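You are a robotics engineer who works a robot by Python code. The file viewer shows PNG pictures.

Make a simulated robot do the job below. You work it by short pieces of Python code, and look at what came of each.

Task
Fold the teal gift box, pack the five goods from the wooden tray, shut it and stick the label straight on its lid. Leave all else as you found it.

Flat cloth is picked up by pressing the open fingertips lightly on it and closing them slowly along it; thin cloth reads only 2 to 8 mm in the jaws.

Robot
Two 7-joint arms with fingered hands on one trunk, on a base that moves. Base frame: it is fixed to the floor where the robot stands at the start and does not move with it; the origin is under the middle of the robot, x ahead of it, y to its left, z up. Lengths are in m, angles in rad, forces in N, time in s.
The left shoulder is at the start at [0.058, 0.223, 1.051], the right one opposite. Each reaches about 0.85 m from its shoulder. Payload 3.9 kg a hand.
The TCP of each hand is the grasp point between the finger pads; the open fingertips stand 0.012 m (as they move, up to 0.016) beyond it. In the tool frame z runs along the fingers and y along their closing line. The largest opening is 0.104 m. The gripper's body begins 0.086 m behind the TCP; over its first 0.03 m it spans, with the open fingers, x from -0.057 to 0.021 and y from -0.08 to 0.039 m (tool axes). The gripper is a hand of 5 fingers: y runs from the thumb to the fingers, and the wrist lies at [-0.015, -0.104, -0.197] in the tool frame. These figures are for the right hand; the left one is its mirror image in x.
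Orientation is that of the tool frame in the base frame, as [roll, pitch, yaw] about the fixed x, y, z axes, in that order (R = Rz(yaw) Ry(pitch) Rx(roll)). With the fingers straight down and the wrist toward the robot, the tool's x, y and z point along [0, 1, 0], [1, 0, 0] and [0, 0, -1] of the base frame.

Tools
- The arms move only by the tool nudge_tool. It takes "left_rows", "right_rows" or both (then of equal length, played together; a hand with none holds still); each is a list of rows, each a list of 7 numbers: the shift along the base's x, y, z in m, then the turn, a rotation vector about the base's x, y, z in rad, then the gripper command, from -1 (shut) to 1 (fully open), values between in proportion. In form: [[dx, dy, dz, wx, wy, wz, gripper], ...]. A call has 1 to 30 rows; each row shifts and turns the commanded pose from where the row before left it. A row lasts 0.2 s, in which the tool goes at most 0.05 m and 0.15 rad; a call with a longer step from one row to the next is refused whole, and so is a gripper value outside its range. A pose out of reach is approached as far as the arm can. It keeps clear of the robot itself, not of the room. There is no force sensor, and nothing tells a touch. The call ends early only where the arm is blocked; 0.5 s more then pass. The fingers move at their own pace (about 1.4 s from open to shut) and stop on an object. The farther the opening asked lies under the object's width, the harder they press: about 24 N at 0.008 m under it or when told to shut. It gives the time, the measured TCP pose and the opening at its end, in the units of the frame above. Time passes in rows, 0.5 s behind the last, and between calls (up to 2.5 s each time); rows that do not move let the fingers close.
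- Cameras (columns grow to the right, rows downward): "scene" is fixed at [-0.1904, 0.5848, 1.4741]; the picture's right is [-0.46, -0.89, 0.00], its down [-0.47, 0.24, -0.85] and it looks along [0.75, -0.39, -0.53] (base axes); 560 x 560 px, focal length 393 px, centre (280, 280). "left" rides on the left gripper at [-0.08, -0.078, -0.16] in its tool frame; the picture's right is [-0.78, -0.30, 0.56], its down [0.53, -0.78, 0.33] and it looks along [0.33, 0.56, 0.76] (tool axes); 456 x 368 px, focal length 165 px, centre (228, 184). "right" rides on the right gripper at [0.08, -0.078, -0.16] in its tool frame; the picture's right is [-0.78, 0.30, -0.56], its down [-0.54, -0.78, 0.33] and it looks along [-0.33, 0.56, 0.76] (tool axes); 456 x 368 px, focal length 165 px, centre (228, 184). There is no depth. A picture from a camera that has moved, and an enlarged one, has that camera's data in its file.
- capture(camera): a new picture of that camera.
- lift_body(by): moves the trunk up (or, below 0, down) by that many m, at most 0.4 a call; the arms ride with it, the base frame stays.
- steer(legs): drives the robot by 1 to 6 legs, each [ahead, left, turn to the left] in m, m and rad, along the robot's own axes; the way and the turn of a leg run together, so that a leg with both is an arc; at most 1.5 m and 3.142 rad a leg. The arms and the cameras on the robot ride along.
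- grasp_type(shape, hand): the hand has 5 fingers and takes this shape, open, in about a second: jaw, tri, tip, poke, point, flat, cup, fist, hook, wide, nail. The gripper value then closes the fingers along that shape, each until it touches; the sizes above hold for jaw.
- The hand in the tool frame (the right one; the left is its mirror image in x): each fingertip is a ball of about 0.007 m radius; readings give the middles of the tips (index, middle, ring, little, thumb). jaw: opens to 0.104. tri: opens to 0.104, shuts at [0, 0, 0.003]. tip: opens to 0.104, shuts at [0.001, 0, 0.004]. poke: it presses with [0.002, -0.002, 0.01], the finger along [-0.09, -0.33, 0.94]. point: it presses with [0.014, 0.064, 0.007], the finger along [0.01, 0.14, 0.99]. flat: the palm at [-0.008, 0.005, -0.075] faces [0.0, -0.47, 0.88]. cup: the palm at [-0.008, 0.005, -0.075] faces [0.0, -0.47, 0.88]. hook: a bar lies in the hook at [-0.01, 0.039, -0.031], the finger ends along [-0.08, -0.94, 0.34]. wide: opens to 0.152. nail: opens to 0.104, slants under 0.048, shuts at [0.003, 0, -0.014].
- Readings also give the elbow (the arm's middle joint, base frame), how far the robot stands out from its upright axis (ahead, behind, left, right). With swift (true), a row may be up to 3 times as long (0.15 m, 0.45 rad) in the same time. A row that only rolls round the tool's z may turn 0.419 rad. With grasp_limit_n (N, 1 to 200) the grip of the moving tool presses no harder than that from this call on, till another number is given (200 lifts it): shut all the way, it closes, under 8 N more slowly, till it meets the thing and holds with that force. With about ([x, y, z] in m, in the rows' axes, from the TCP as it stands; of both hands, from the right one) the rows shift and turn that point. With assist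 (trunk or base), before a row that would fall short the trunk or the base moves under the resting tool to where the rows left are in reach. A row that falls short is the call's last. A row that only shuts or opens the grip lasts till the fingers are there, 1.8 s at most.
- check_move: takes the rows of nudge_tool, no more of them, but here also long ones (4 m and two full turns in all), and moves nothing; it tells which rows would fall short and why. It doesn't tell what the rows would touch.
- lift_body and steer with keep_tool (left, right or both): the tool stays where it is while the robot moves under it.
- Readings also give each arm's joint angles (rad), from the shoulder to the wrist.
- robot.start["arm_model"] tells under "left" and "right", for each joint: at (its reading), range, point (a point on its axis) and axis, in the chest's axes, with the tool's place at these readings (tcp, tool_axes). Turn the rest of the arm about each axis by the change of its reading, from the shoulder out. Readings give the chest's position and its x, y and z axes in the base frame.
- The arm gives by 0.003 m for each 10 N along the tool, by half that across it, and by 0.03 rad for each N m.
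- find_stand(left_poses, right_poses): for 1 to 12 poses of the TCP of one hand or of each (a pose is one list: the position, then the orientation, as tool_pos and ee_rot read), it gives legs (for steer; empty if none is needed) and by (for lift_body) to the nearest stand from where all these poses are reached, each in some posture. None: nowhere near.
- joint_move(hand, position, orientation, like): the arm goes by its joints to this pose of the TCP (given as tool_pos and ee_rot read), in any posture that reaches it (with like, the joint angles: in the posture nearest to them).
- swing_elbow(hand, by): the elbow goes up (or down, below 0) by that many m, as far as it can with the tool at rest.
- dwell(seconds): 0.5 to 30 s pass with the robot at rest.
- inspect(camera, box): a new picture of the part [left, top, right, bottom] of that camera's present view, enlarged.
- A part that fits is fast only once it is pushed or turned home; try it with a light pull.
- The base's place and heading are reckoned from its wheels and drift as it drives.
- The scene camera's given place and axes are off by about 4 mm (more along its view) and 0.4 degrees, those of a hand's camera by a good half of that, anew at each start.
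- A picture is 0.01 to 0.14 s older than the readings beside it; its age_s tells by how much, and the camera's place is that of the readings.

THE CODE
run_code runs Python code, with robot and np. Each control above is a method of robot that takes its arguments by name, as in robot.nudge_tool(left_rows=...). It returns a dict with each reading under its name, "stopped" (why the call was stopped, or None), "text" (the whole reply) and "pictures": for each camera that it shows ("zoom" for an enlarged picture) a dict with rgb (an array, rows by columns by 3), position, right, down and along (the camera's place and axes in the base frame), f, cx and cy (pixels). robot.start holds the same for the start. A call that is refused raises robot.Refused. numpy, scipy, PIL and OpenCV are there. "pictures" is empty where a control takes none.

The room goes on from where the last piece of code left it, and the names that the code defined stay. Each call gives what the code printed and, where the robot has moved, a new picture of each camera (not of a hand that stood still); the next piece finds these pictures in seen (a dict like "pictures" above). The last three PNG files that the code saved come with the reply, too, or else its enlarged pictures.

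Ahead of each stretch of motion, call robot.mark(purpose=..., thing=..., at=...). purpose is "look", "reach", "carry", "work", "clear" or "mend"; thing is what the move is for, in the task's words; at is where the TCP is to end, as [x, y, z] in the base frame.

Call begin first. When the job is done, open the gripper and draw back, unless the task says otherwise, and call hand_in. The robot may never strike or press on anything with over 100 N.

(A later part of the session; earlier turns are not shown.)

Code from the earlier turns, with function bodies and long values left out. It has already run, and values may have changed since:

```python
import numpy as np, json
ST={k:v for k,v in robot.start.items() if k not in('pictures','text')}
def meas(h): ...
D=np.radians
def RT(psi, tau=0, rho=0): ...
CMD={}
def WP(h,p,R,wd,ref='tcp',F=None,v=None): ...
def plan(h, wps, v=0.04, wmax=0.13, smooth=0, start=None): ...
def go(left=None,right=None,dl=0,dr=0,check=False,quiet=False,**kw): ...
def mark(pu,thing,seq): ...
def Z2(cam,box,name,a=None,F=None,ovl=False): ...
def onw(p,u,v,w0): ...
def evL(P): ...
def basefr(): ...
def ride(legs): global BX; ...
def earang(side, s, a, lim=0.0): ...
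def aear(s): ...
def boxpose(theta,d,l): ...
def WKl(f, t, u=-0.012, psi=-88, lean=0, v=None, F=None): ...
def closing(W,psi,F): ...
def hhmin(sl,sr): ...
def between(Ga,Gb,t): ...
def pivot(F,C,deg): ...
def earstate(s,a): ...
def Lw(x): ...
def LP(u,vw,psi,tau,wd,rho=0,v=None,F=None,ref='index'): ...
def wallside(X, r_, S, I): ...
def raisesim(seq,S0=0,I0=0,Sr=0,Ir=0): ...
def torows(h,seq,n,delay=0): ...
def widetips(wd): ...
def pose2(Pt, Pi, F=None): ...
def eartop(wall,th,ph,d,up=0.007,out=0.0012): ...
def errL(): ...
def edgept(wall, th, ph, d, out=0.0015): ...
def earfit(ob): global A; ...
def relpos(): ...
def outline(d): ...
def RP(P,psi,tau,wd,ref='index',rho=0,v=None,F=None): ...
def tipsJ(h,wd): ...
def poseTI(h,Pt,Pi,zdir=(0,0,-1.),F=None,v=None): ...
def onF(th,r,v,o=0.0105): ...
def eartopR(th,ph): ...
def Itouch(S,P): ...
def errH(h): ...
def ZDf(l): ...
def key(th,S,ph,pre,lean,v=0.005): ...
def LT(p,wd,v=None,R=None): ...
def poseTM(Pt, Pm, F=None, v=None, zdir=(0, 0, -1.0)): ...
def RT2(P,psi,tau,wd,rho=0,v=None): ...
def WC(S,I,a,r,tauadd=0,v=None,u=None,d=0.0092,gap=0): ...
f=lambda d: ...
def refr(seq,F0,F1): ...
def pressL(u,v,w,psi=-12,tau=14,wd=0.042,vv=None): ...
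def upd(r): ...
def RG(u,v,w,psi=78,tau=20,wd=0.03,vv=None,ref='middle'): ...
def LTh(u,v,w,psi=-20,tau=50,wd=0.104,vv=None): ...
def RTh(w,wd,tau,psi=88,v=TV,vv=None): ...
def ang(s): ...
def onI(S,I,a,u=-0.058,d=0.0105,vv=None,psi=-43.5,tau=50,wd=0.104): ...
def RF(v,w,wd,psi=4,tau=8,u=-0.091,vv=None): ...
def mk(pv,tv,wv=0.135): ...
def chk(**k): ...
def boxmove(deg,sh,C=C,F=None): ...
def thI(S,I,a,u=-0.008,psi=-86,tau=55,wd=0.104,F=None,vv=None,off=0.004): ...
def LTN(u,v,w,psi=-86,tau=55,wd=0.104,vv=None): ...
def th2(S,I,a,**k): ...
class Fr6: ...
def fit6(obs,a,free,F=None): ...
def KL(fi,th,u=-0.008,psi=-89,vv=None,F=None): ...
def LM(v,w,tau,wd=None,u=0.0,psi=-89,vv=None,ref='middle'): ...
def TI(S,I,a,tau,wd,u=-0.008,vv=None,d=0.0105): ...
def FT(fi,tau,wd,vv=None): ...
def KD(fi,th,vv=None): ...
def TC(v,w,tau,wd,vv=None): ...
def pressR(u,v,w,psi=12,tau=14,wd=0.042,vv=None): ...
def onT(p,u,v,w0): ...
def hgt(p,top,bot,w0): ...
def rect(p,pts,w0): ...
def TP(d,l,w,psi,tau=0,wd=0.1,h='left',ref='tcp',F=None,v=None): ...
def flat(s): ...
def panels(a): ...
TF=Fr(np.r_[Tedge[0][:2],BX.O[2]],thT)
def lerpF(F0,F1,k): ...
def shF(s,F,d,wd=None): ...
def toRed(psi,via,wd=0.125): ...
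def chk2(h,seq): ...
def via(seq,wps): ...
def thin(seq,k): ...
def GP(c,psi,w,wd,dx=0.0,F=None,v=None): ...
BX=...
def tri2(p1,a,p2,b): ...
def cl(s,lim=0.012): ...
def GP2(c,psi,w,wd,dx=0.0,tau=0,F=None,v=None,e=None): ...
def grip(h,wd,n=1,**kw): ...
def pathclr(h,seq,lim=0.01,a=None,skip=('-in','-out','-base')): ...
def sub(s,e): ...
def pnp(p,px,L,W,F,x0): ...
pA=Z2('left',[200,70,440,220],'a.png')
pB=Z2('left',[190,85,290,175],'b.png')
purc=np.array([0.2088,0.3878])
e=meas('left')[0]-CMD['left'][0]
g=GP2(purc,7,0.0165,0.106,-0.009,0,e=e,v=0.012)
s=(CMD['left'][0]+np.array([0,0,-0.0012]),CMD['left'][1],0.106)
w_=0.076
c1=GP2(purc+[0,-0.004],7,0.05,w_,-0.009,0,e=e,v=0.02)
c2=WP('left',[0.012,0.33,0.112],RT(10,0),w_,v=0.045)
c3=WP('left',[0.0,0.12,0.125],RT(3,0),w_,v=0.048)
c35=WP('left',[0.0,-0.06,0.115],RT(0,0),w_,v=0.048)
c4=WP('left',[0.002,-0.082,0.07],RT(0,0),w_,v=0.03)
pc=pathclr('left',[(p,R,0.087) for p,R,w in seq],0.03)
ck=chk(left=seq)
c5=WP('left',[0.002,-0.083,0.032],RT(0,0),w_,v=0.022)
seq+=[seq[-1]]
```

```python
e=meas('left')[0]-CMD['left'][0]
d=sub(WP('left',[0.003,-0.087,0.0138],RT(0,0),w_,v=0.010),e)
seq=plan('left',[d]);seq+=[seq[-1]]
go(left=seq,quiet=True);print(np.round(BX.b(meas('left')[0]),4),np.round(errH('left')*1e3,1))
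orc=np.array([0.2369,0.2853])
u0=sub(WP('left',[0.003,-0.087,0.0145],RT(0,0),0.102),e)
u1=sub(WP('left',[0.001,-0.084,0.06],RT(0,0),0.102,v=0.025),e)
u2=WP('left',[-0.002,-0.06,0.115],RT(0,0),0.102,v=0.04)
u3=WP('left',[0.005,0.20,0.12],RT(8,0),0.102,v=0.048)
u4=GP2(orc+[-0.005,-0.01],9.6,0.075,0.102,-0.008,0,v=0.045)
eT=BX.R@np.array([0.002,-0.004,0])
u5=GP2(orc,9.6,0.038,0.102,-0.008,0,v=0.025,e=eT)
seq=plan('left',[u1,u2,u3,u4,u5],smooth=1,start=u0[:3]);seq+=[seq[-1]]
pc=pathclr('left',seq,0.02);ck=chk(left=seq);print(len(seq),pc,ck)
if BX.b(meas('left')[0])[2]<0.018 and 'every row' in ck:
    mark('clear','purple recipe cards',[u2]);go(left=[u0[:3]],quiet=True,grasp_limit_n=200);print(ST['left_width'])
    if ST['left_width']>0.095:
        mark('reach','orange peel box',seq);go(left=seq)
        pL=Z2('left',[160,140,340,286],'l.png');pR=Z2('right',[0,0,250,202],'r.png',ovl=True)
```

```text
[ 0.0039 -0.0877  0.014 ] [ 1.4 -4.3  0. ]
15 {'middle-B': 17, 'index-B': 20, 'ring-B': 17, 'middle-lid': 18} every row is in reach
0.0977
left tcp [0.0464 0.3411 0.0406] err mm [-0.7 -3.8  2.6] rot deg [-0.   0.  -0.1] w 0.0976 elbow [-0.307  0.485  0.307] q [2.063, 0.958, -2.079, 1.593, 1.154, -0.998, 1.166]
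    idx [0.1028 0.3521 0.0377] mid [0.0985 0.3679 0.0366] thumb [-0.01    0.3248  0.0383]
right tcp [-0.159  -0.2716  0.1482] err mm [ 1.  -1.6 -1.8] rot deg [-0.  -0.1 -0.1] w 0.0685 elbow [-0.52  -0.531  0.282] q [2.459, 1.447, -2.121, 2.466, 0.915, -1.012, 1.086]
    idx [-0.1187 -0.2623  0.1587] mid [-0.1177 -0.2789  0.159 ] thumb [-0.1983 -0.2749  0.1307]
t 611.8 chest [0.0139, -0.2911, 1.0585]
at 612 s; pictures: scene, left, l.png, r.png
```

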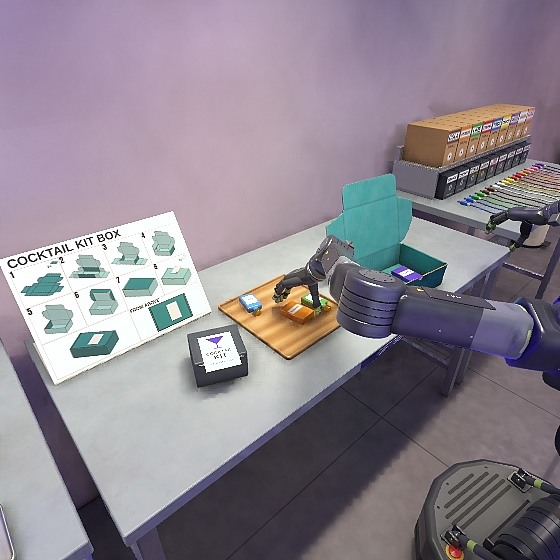

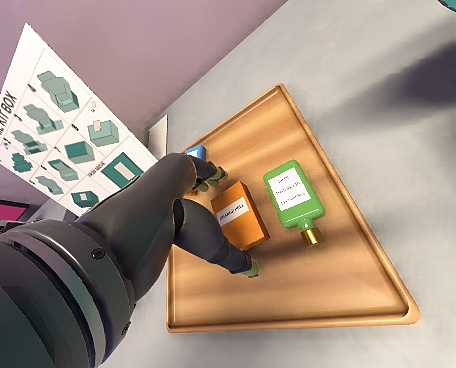

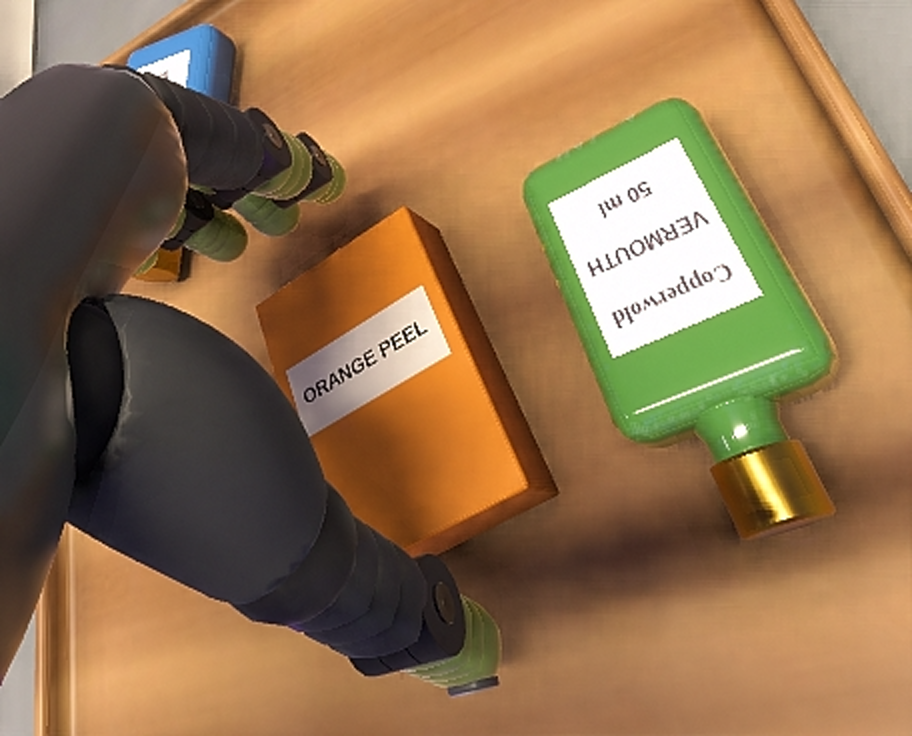

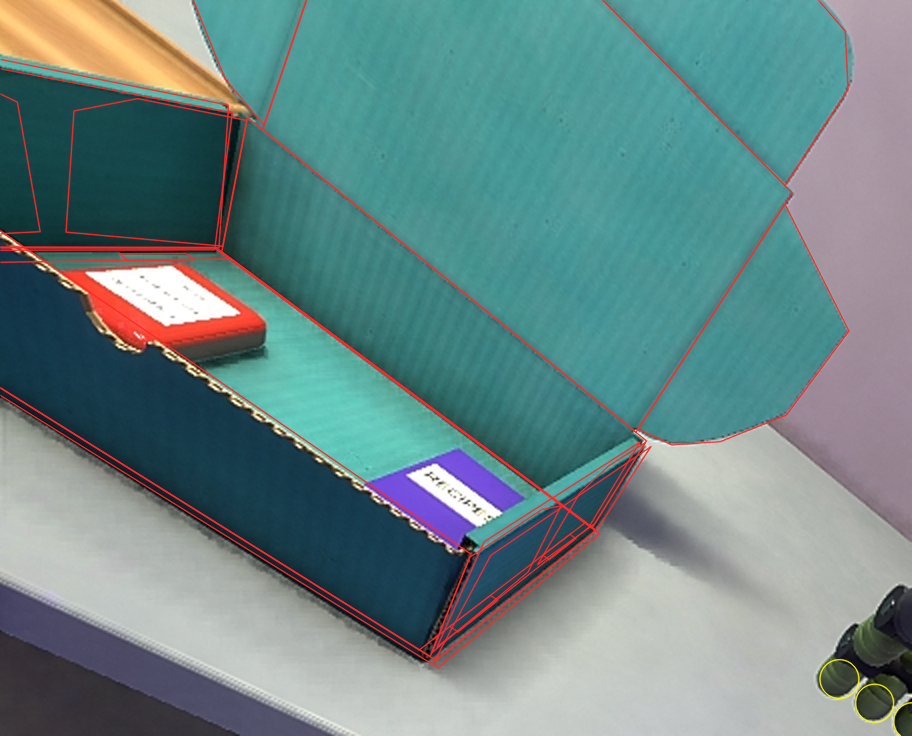

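```python
Q=np.array([onT(pL,*q,0.0232) for q in [(405,207),(528,489),(256,307)]]);print(np.round(Q,4),np.round((Q[1]+Q[2])/2,4))
print('green',rect(pL,[(547,205),(613,358),(764,295),(678,138)],0.025), np.round(onT(pL,788,527,0.015),4))
print('purple in box',np.round(onw(pR,459,449,0.0135),4),np.round(onw(pR,368,481,0.0135),4),'red',np.round([onw(pR,*q,0.0215) for q in [(180,264),(239,313),(166,325),(84,272)]],4).tolist())
orc=((Q[1]+Q[2])/2)[:2]
e=meas('left')[0]-CMD['left'][0]
g=GP2(orc,9.6,0.0185,0.100,-0.008,0,e=e,v=0.012)
seq=plan('left',[g]);seq+=[seq[-1]]
go(left=seq,quiet=True);print(np.round(TF.b(meas('left')[0]),4),np.round(errH('left')*1e3,1))
if TF.b(meas('left')[0])[2]<0.0215:
    grip('left',0.069,grasp_limit_n=12);print(ST['left_width'],ST['left_fingertips'],np.round(TF.b(meas('left')[0]),4))
pL=Z2('left',[160,140,340,286],'l.png')
```

```text
[[0.281  0.2665 0.0232]
 [0.2028 0.2535 0.0232]
 [0.2723 0.3198 0.0232]] [0.2375 0.2867 0.0232]
green (array([0.2442, 0.212 ]), np.float64(0.0401), np.float64(0.0324), np.float64(4.0)) [0.1846 0.2081 0.015 ]
purple in box [ 0.0506 -0.0445  0.0135] [-0.0184 -0.0416  0.0135] red [[0.0265, 0.0953, 0.0215], [0.0222, 0.0619, 0.0215], [-0.0174, 0.059, 0.0215], [-0.0196, 0.0919, 0.0215]]
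[0.2387 0.2794 0.0167] [-1.  -3.2  0.8]
0.0748 [[-0.0063, 0.0451, 0.0038], [0.0103, 0.0456, 0.0043], [0.0263, 0.0461, 0.0001], [0.0405, 0.0383, -0.0111], [-0.0002, -0.0442, 0.0032]] [0.2387 0.2794 0.0167]
at 614 s; pictures: scene, left, l.png
```

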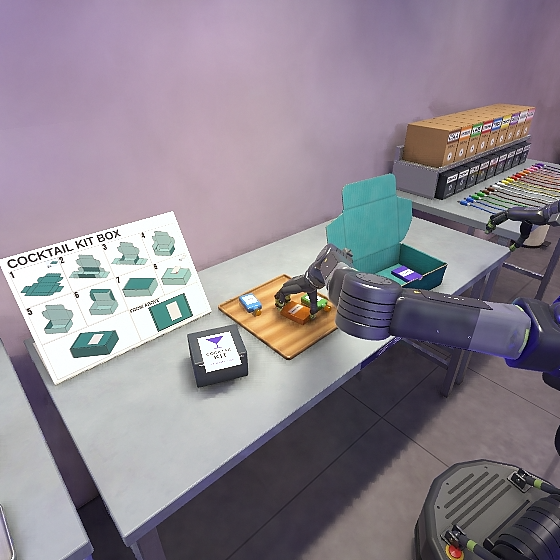

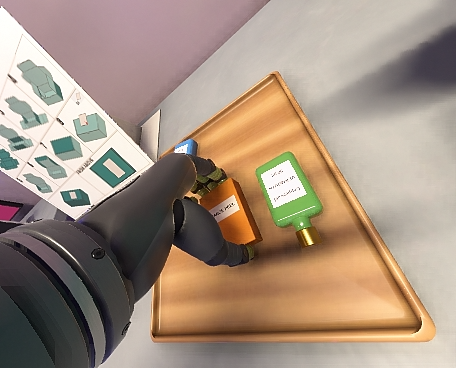

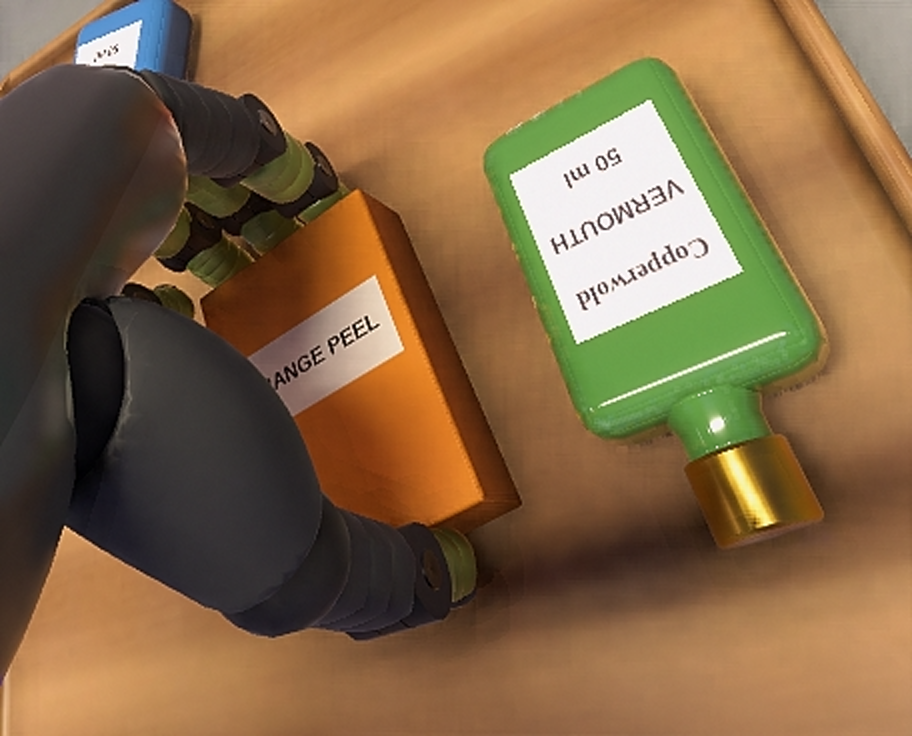

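```python
w_=0.069
eB=BX.R@np.array([0.001,-0.004,0])
c1=GP2(orc+[-0.003,0],9.6,0.052,w_,-0.008,0,e=e,v=0.022)
c2=WP('left',[0.02,0.27,0.112],RT(11,0),w_,v=0.045)
c3=WP('left',[0.0,0.12,0.125],RT(5,0),w_,v=0.048)
c35=WP('left',[0.0,-0.06,0.115],RT(0,0),w_,v=0.048)
c4=sub(WP('left',[0.003,-0.086,0.07],RT(0,0),w_,v=0.03),eB)
c5=sub(WP('left',[0.003,-0.0865,0.04],RT(0,0),w_,v=0.02),eB)
c6=sub(WP('left',[0.003,-0.0865,0.0265],RT(0,0),w_,v=0.008),eB)
seq=plan('left',[c1,c2,c3,c35,c4,c5,c6],smooth=1);seq+=[seq[-1]]
pc=pathclr('left',[(p,R,0.079) for p,R,w in seq],0.02);ck=chk(left=seq);print(len(seq),pc,ck)
if 'every row' in ck and min(list(pc.values())+[99])>=10:
    mark('carry','orange peel box',seq);go(left=seq)
    pL=Z2('left',[130,110,380,312],'l.png');pR=Z2('right',[0,0,250,202],'r.png',ovl=True)
```

```text
17 {} every row is in reach
left tcp [ 0.0016 -0.0874  0.0279] err mm [-0.4 -4.9  1.4] rot deg [ 0.   0.1 -0.2] w 0.0734 elbow [-0.197  0.204  0.317] q [1.965, 0.01, -1.96, 1.344, 1.206, -1.159, 1.553]
    idx [ 0.0466 -0.0939  0.024 ] mid [ 0.0472 -0.0773  0.0235] thumb [-0.0428 -0.0861  0.0254]
right tcp [-0.1586 -0.272   0.1461] err mm [ 1.4 -2.  -3.9] rot deg [-0.  -0.1 -0.1] w 0.0685 elbow [-0.521 -0.533  0.279] q [2.471, 1.447, -2.11, 2.47, 0.929, -1.021, 1.082]
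    idx [-0.1184 -0.2627  0.1566] mid [-0.1174 -0.2793  0.1569] thumb [-0.198  -0.2754  0.1286]
t 618.5 chest [0.015, -0.2927, 1.0571]
at 618 s; pictures: scene, left, l.png, r.png
```

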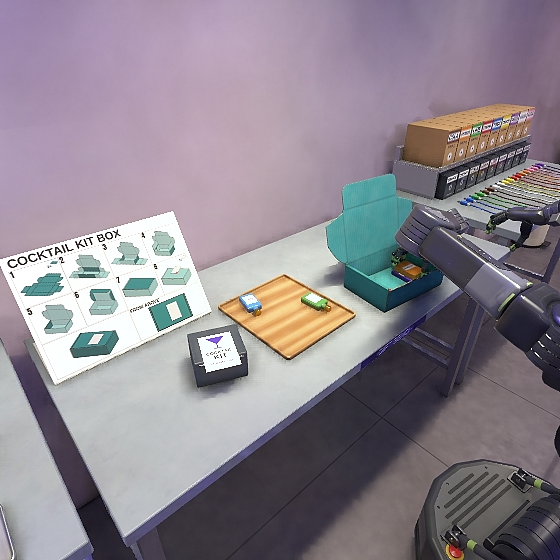

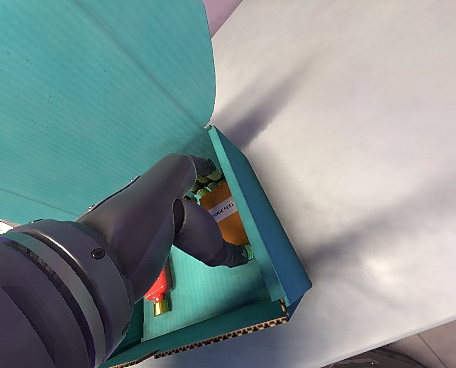

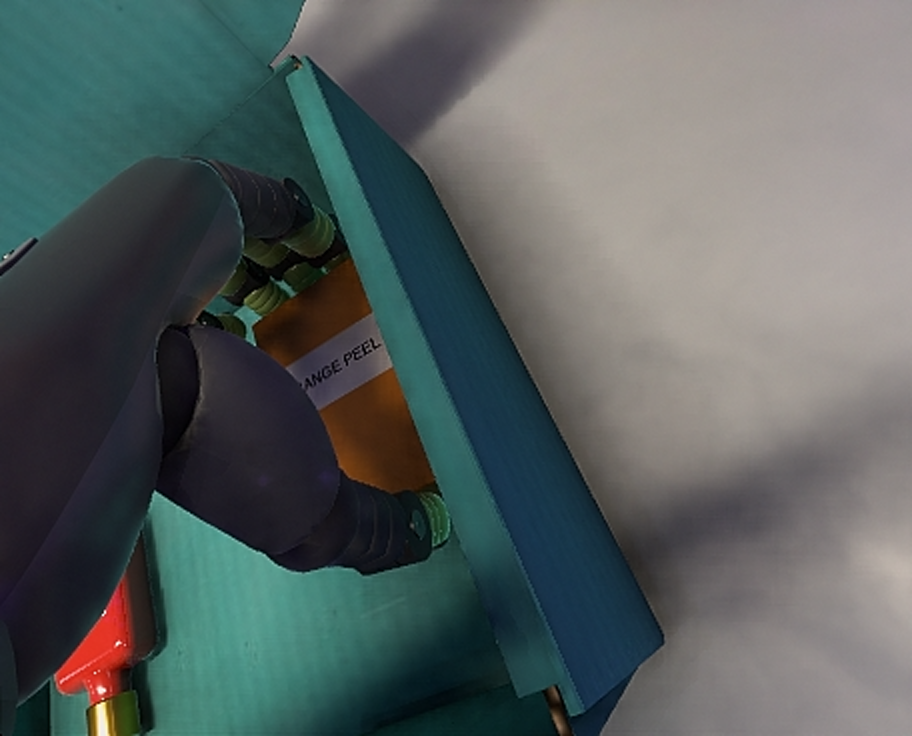

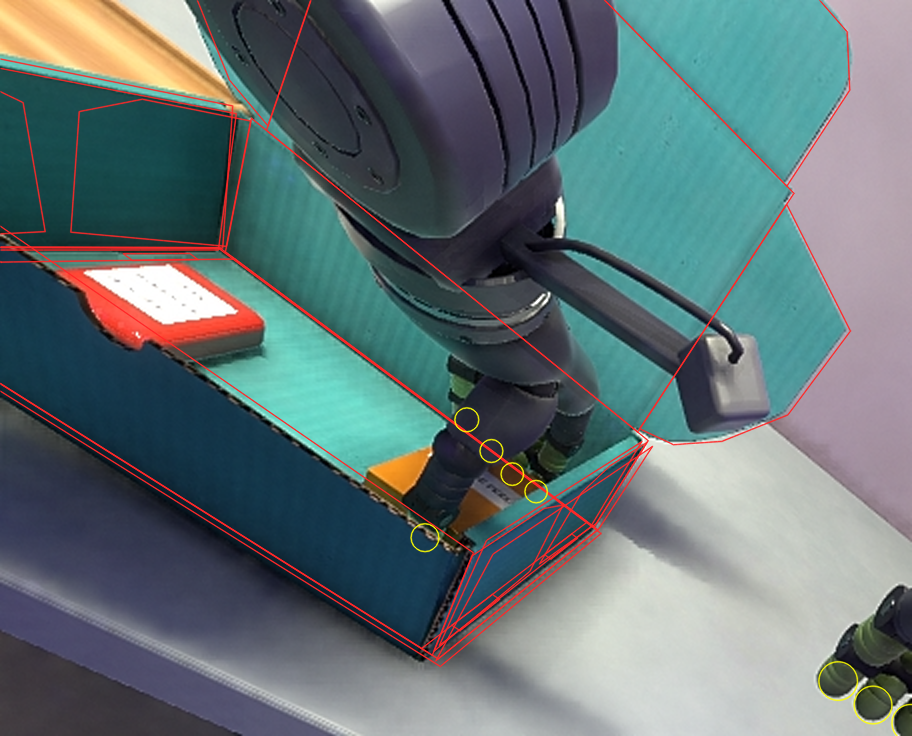

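```python
e=meas('left')[0]-CMD['left'][0]
grc=np.array([0.230,0.2104])
u0=sub(WP('left',[0.002,-0.0872,0.0255],RT(0,0),0.096),e)
u1=sub(WP('left',[0.001,-0.084,0.065],RT(0,0),0.098,v=0.025),e)
u2=WP('left',[-0.002,-0.06,0.115],RT(0,0),0.104,v=0.04)
u3=WP('left',[0.005,0.17,0.12],RT(6,0),0.114,v=0.048)
u4=GP2(grc+[-0.005,-0.005],3.7,0.078,0.116,0,0,v=0.04)
eT=BX.R@np.array([-0.001,-0.0035,0.001])
u5=GP2(grc,3.7,0.042,0.116,0,0,v=0.025,e=eT)
seq=plan('left',[u1,u2,u3,u4,u5],smooth=1,start=u0[:3]);seq+=[seq[-1]]
pc=pathclr('left',seq,0.02);ck=chk(left=seq);print(len(seq),pc,ck)
if 'every row' in ck and min(list(pc.values())+[99])>=10:
    mark('clear','orange peel box',[u2]);go(left=[(u0[0],u0[1],0.069),u0[:3]],quiet=True,grasp_limit_n=200);print(ST['left_width'])
    if ST['left_width']>0.087:
        mark('reach','green bottle',seq);go(left=seq)
        pL=Z2('left',[160,140,340,286],'l.png');pR=Z2('right',[0,0,250,202],'r.png',ovl=True)
```

```text
14 {'middle-B': 19, 'ring-B': 20, 'index-fL': 20} every row is in reach
0.0962
left tcp [0.0508 0.2739 0.0436] err mm [ 0.8 -3.   2.6] rot deg [ 0.   0.3 -0. ] w 0.1137 elbow [-0.281  0.456  0.313] q [2.063, 0.845, -2.061, 1.62, 1.166, -1.004, 1.201]
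    idx [0.1143 0.2795 0.0419] mid [0.1132 0.2967 0.0432] thumb [-0.0133  0.262   0.0451]
right tcp [-0.1595 -0.2711  0.1482] err mm [ 0.5 -1.1 -1.8] rot deg [-0.  -0.1 -0.1] w 0.0685 elbow [-0.516 -0.531  0.28 ] q [2.47, 1.45, -2.112, 2.468, 0.929, -1.019, 1.079]
    idx [-0.1193 -0.2618  0.1587] mid [-0.1183 -0.2784  0.159 ] thumb [-0.1988 -0.2744  0.1307]
t 624.1 chest [0.0153, -0.2907, 1.0563]
at 624 s; pictures: scene, left, l.png, r.png
```

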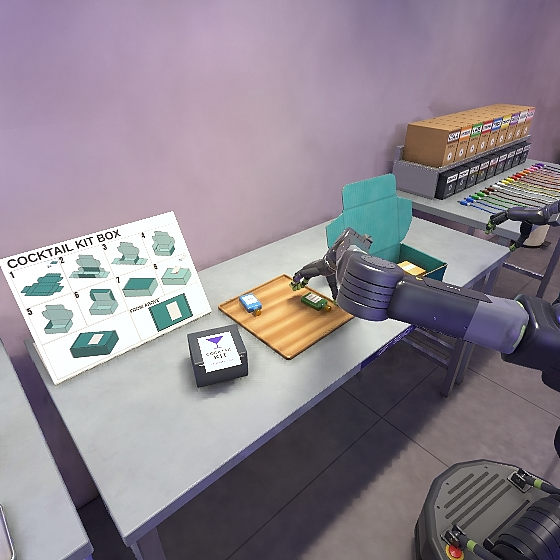

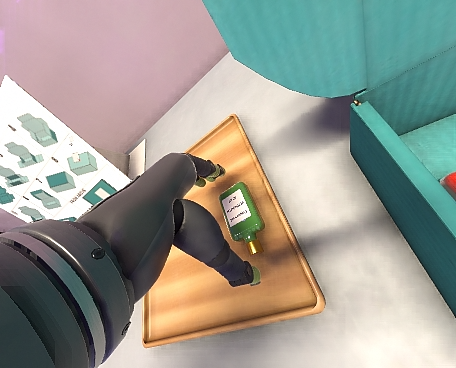

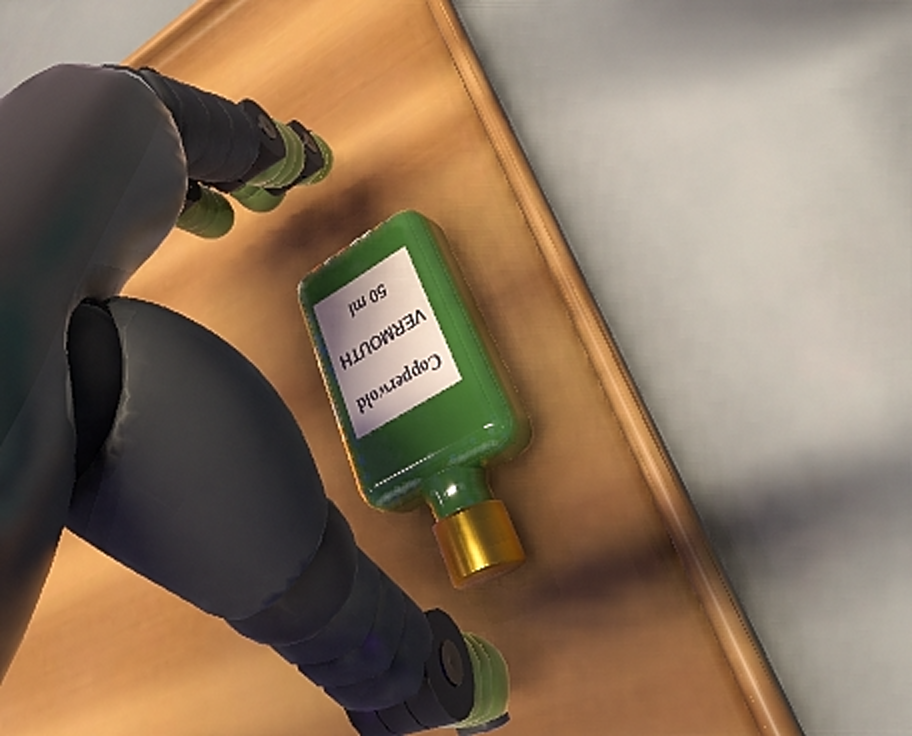

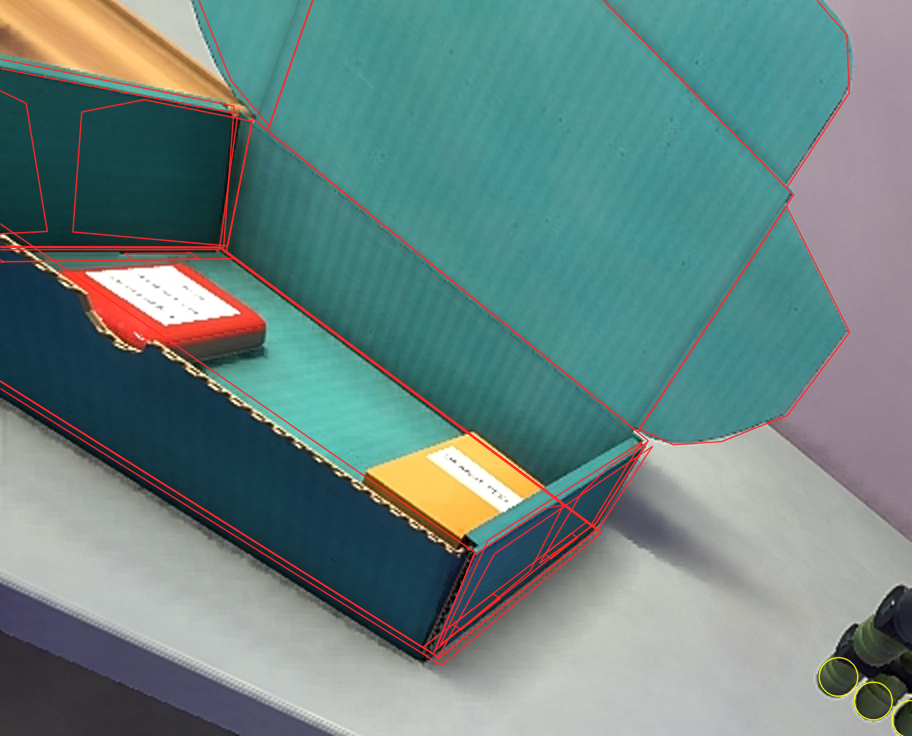

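```python
r_=rect(pL,[(312,307),(357,439),(463,378),(405,246)],0.025);print('green',r_, np.round(onT(pL,493,573,0.015),4))
hd=3.8;ax=np.array([np.cos(D(hd)),np.sin(D(hd))]);grc=r_[0]-0.0138*ax;print(grc)
e=meas('left')[0]-CMD['left'][0]
g=GP2(grc,hd,0.0188,0.112,0,0,e=e,v=0.012)
seq=plan('left',[g]);seq+=[seq[-1]]
go(left=seq,quiet=True);m=TF.b(meas('left')[0]);dx=(m[:2]-grc)@np.array([-ax[1],ax[0]]);print(np.round(m,4),round(dx,4),np.round(errH('left')*1e3,1))
if m[2]<0.021 and abs(dx)<0.003:
    grip('left',0.082,grasp_limit_n=14);print(ST['left_width'],ST['left_fingertips'],np.round(TF.b(meas('left')[0]),4))
pL=Z2('left',[160,140,340,286],'l.png')
```

```text
green (array([0.2431, 0.2108]), np.float64(0.0397), np.float64(0.0322), np.float64(4.1)) [0.1838 0.2062 0.015 ]
[0.22933034 0.20988542]
[0.2281 0.209  0.0179] -0.0008 [-0.3 -4.   1.7]
0.0912 [[-0.0053, 0.053, 0.0044], [0.0112, 0.0508, 0.0045], [0.0278, 0.051, 0.0003], [0.0419, 0.0495, -0.0145], [-0.0012, -0.0532, 0.003]] [0.2296 0.209  0.0183]
at 627 s; pictures: scene, left, l.png
```

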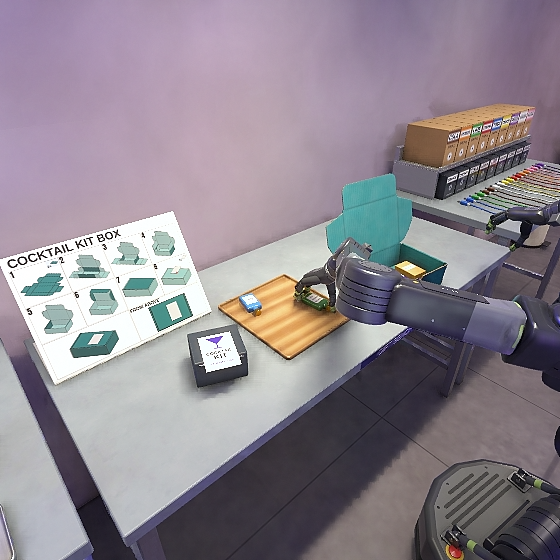

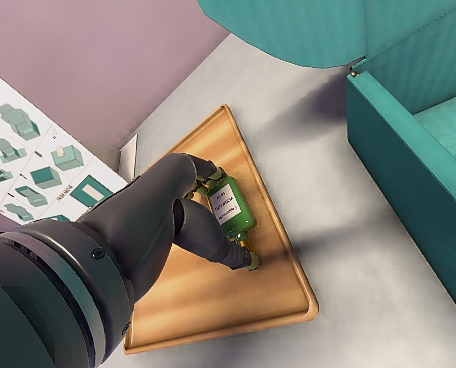

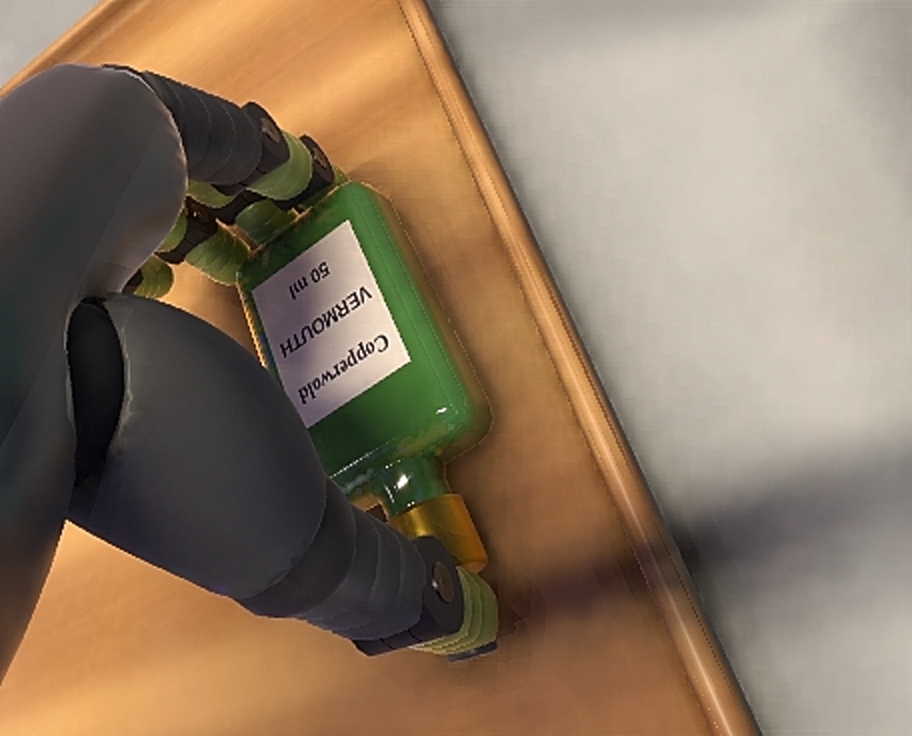

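```python
w_=0.082
c1=GP2(grc+[-0.006,0],hd,0.055,w_,0,0,e=e,v=0.02)
c2=WP('left',[0.015,0.235,0.112],RT(8,0),w_,v=0.04)
c3=WP('left',[0.0,0.12,0.122],RT(4,0),w_,v=0.042)
c35=WP('left',[0.0,0.0,0.11],RT(0,0),w_,v=0.042)
c4=sub(WP('left',[0.002,-0.02,0.07],RT(0,0),w_,v=0.03),eB)
c5=sub(WP('left',[0.002,-0.021,0.046],RT(0,0),w_,v=0.02),eB)
seq=plan('left',[c1,c2,c3,c35,c4,c5],smooth=1);seq+=[seq[-1]]
pc=pathclr('left',[(p,R,0.092) for p,R,w in seq],0.02);ck=chk(left=seq);print(len(seq),pc,ck)
if 'every row' in ck and min(list(pc.values())+[99])>=10:
    mark('carry','green bottle',[WP('left',[0.002,-0.021,0.015],RT(0,0),w_)]);go(left=seq)
    pL=Z2('left',[130,110,380,312],'l.png');pR=Z2('right',[0,0,250,202],'r.png',ovl=True)
```

```text
14 {} every row is in reach
left tcp [ 0.0016 -0.0202  0.0488] err mm [ 0.6 -3.2  2.8] rot deg [ 0.  -0.3  0.2] w 0.0946 elbow [-0.2    0.27   0.331] q [2.021, 0.215, -1.951, 1.545, 1.182, -1.169, 1.545]
    idx [ 0.054  -0.0253  0.0443] mid [ 0.0518 -0.0095  0.0446] thumb [-0.0527 -0.0218  0.046 ]
right tcp [-0.1589 -0.2717  0.1483] err mm [ 1.1 -1.7 -1.7] rot deg [-0.  -0.1 -0.1] w 0.0685 elbow [-0.519 -0.529  0.279] q [2.473, 1.449, -2.108, 2.47, 0.932, -1.023, 1.08]
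    idx [-0.1186 -0.2624  0.1588] mid [-0.1176 -0.279   0.1591] thumb [-0.1982 -0.275   0.1308]
t 630.6 chest [0.0166, -0.291, 1.0545]
at 631 s; pictures: scene, left, l.png, r.png
```

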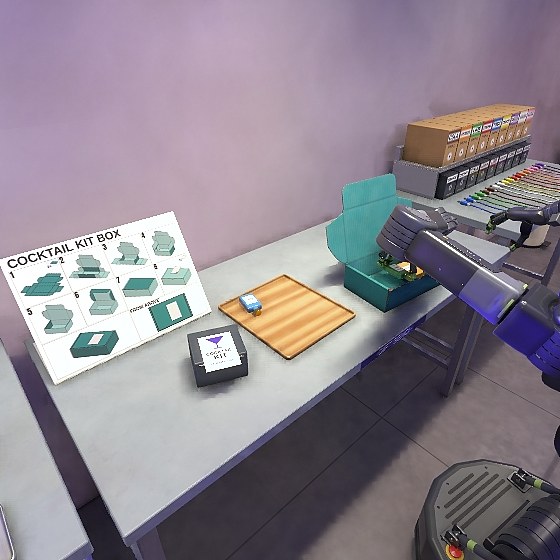

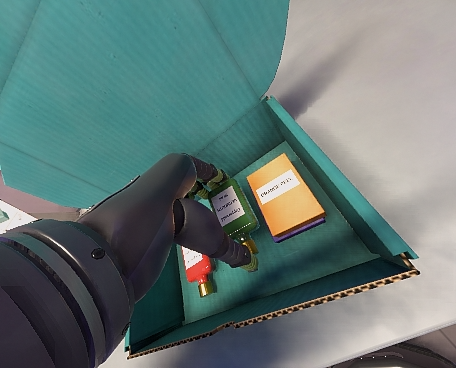

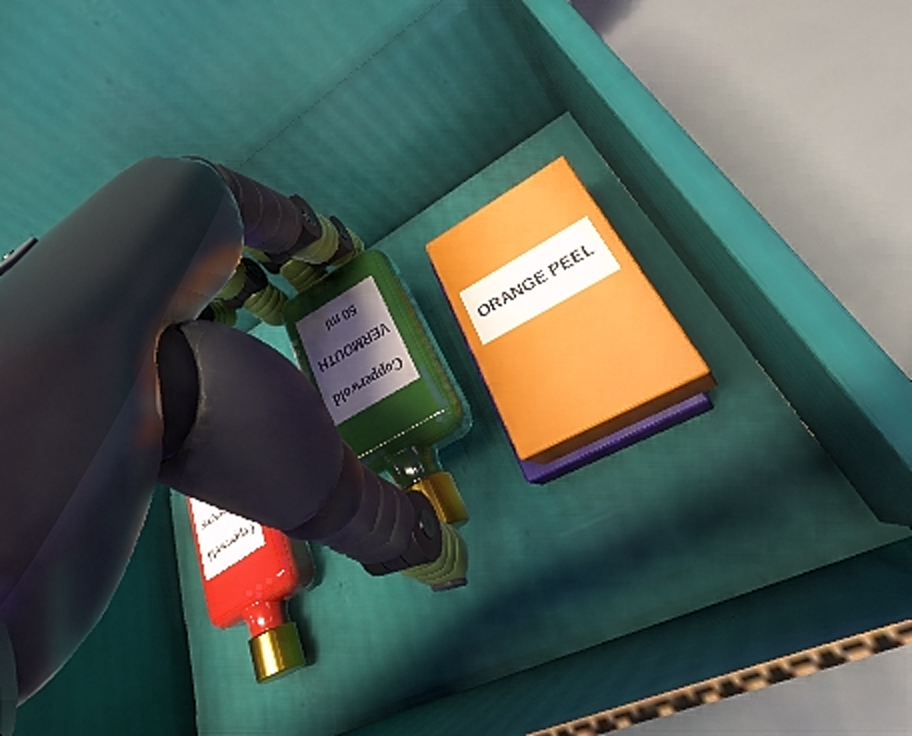

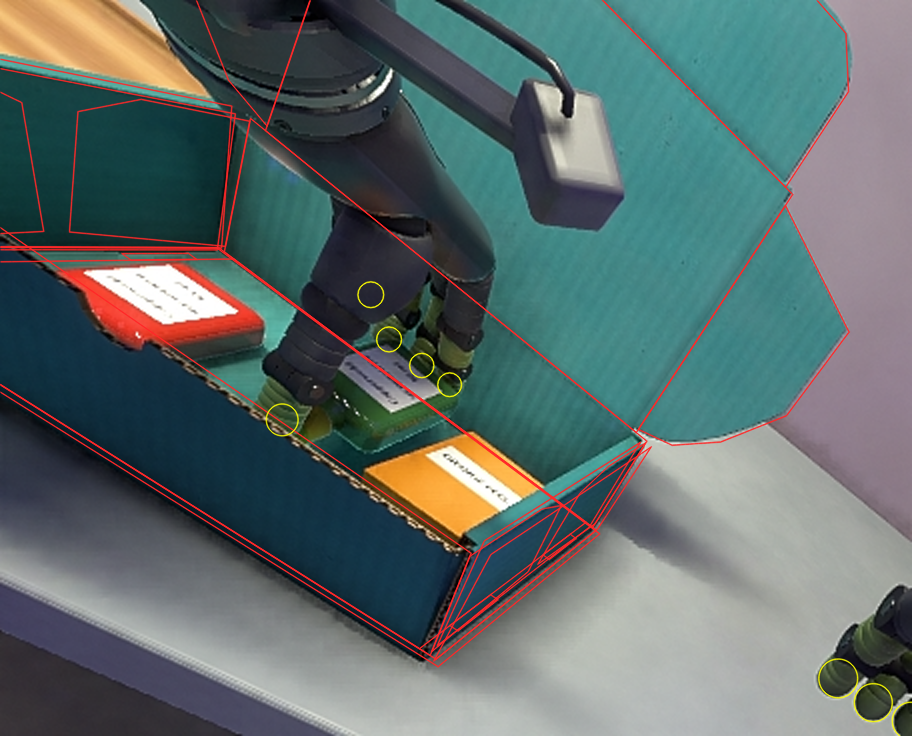

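```python
print('orange',np.round([onw(pL,*q,0.0315) for q in [(425,247),(522,459),(711,372),(562,156)]],4).tolist())
print('purple',np.round([onw(pL,*q,0.0135) for q in [(527,479),(707,394)]],4).tolist())
print('green',pnp(pL,[(295,323),(335,425),(420,376),(371,276)],0.040,0.032,BX,[0.015,-0.02,0.055,0,0,0]))
print('red label',np.round([onw(pL,*q,0.0215) for q in [(206,578),(266,545)]],4).tolist(),'cap',np.round(onw(pL,281,674,0.011),4))
print('floor corners',np.round([onw(pL,*q,0.0013) for q in [(567,113),(880,520)]],4).tolist())
```

```text
orange [[0.0427, -0.0509, 0.0315], [-0.0376, -0.0501, 0.0315], [-0.039, -0.1053, 0.0315], [0.0424, -0.1065, 0.0315]]
purple [[-0.0395, -0.0437, 0.0135], [-0.0398, -0.1016, 0.0135]]
green (array([ 0.0138, -0.0187,  0.0481,  9.0137, -4.1286,  2.9019]), np.float64(0.11))
red label [[-0.023, 0.0892, 0.0215], [-0.0225, 0.0566, 0.0215]] cap [-0.0623  0.0704  0.011 ]
floor corners [[0.0788, -0.1183, 0.0013], [-0.0811, -0.1181, 0.0013]]
at 631 s; pictures: none, as the robot has not moved
```

```python
e=meas('left')[0]-CMD['left'][0]
d=sub(WP('left',[0.002,-0.0185,0.020],RT(-1.5,0),w_,v=0.009),e)
seq=plan('left',[d]);seq+=[seq[-1]]
go(left=seq,quiet=True);print(np.round(BX.b(meas('left')[0]),4),np.round(errH('left')*1e3,1),ST['left_width'])
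pL=Z2('left',[160,130,360,292],'l.png');pR=Z2('right',[40,70,160,167],'r.png')
```

```text
[ 0.0022 -0.0197  0.0212] [ 0.8 -4.5  4. ] 0.0946
at 632 s; pictures: scene, left, l.png, r.png
```

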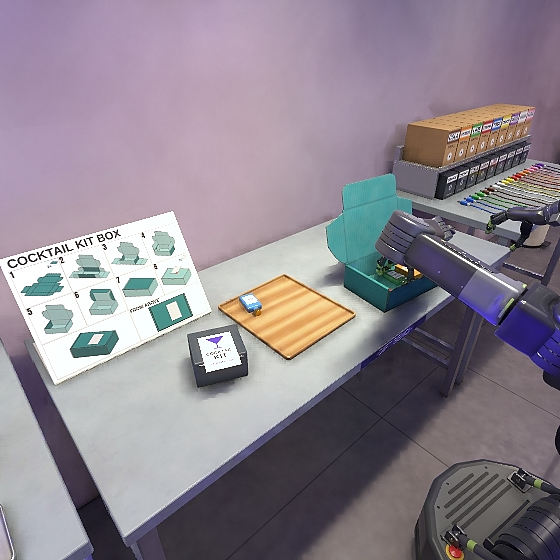

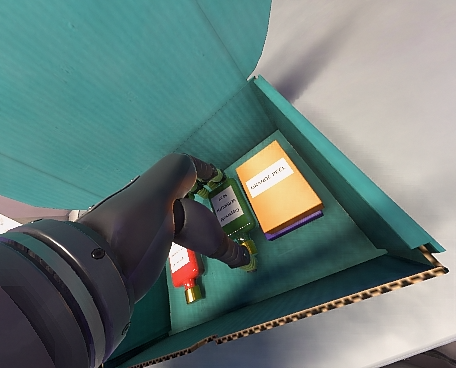

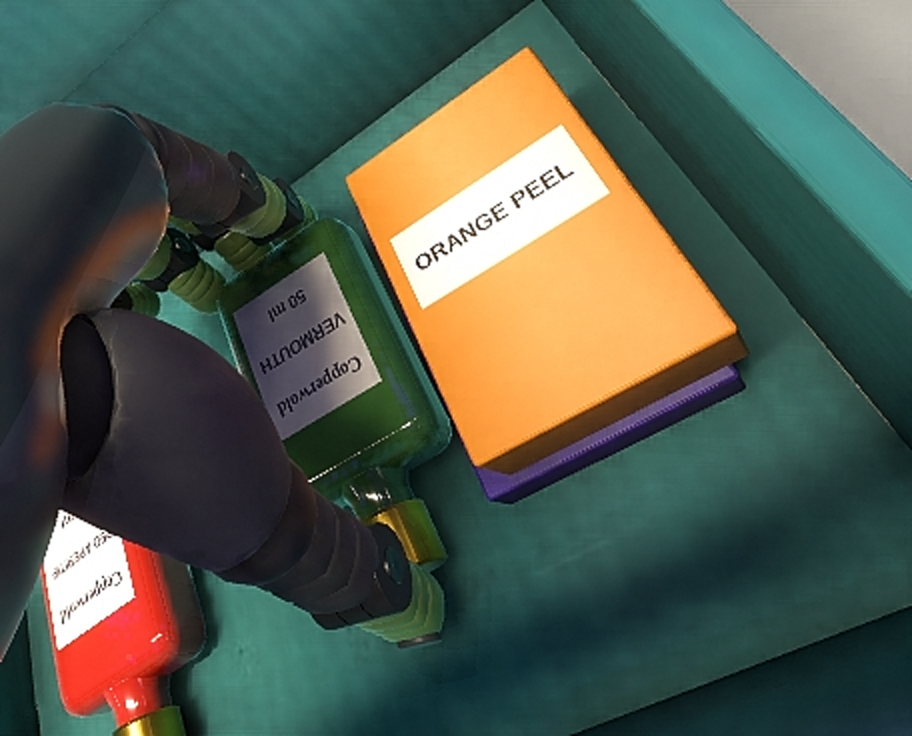

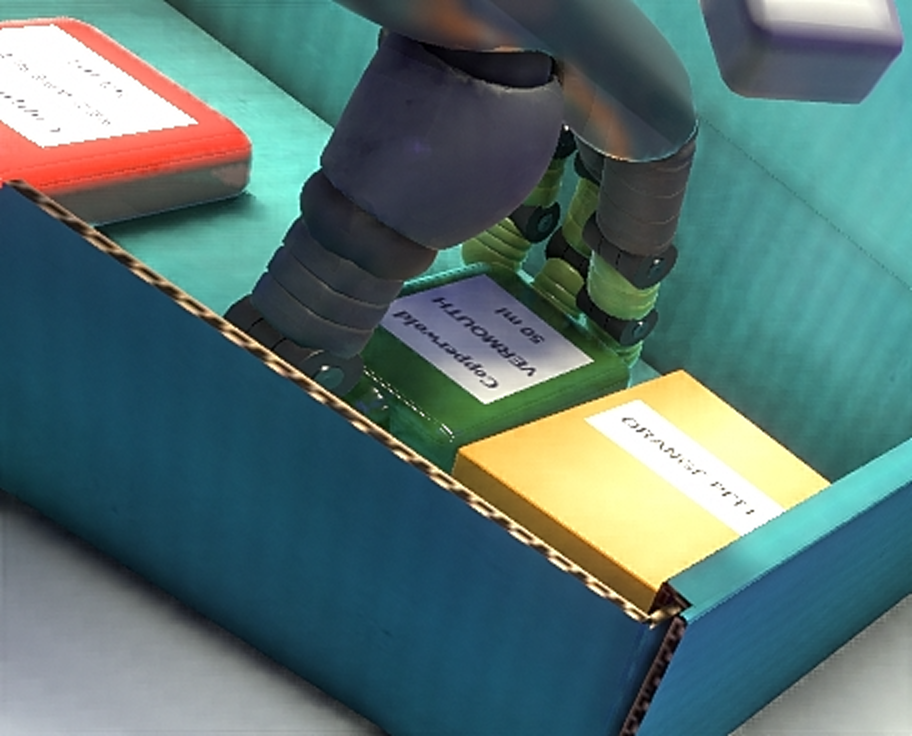

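```python
e=meas('left')[0]-CMD['left'][0]
hd=-15.1;ax=np.array([np.cos(D(hd)),np.sin(D(hd))]);blc=np.array([0.3621,0.3517])-0.0138*ax
u0=(CMD['left'][0],CMD['left'][1],0.108)
u1=sub(WP('left',[0.0,-0.018,0.065],RT(-1.5,0),0.108,v=0.025),e)
u2=WP('left',[-0.004,0.0,0.115],RT(-1,0),0.108,v=0.04)
u3=WP('left',[0.0,0.22,0.12],RT(-2,0),0.112,v=0.048)
u35=WP('left',[0.08,0.36,0.10],RT(-6,0),0.112,v=0.048)
u4=GP2(blc+[-0.012,-0.003],hd,0.07,0.112,0,0,v=0.04)
eT=BX.R@np.array([0.001,-0.004,0.001])
u5=GP2(blc-0.004*ax,hd,0.044,0.112,0,0,v=0.022,e=eT)
seq=plan('left',[u1,u2,u3,u35,u4,u5],smooth=1,start=u0);seq+=[seq[-1]]
pc=pathclr('left',seq,0.02);ck=chk(left=seq);print(len(seq),pc,ck)
if 'every row' in ck and min(list(pc.values())+[99])>=8:
    mark('clear','green bottle',[u2]);go(left=[u0],quiet=True,grasp_limit_n=200);print(ST['left_width'])
    if ST['left_width']>0.1:
        mark('reach','blue bottle',seq);go(left=seq)
        pL=Z2('left',[160,140,340,286],'l.png');pR=Z2('right',[0,0,250,202],'r.png',ovl=True)
```

```text
16 {'thumb-F': 18, 'middle-B': 17, 'index-B': 19, 'ring-B': 17, 'little-B': 18, 'middle-lid': 19, 'ring-lid': 20} every row is in reach
0.1069
left tcp [0.1452 0.4314 0.0423] err mm [ 0.8 -4.9 -0.7] rot deg [-0.1  0.3 -0. ] w 0.1092 elbow [-0.26   0.44   0.261] q [1.81, 0.782, -1.792, 0.726, 1.848, -0.86, -0.19]
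    idx [0.2068 0.4161 0.0403] mid [0.2088 0.4332 0.0391] thumb [0.0828 0.4397 0.0427]
right tcp [-0.1588 -0.2699  0.1472] err mm [ 1.2  0.1 -2.8] rot deg [-0.  -0.1 -0.1] w 0.0685 elbow [-0.519 -0.531  0.277] q [2.47, 1.45, -2.112, 2.47, 0.929, -1.019, 1.079]
    idx [-0.1186 -0.2606  0.1577] mid [-0.1176 -0.2772  0.158 ] thumb [-0.1981 -0.2732  0.1297]
t 637.5 chest [0.0149, -0.2897, 1.0564]
at 637 s; pictures: scene, left, l.png, r.png
```

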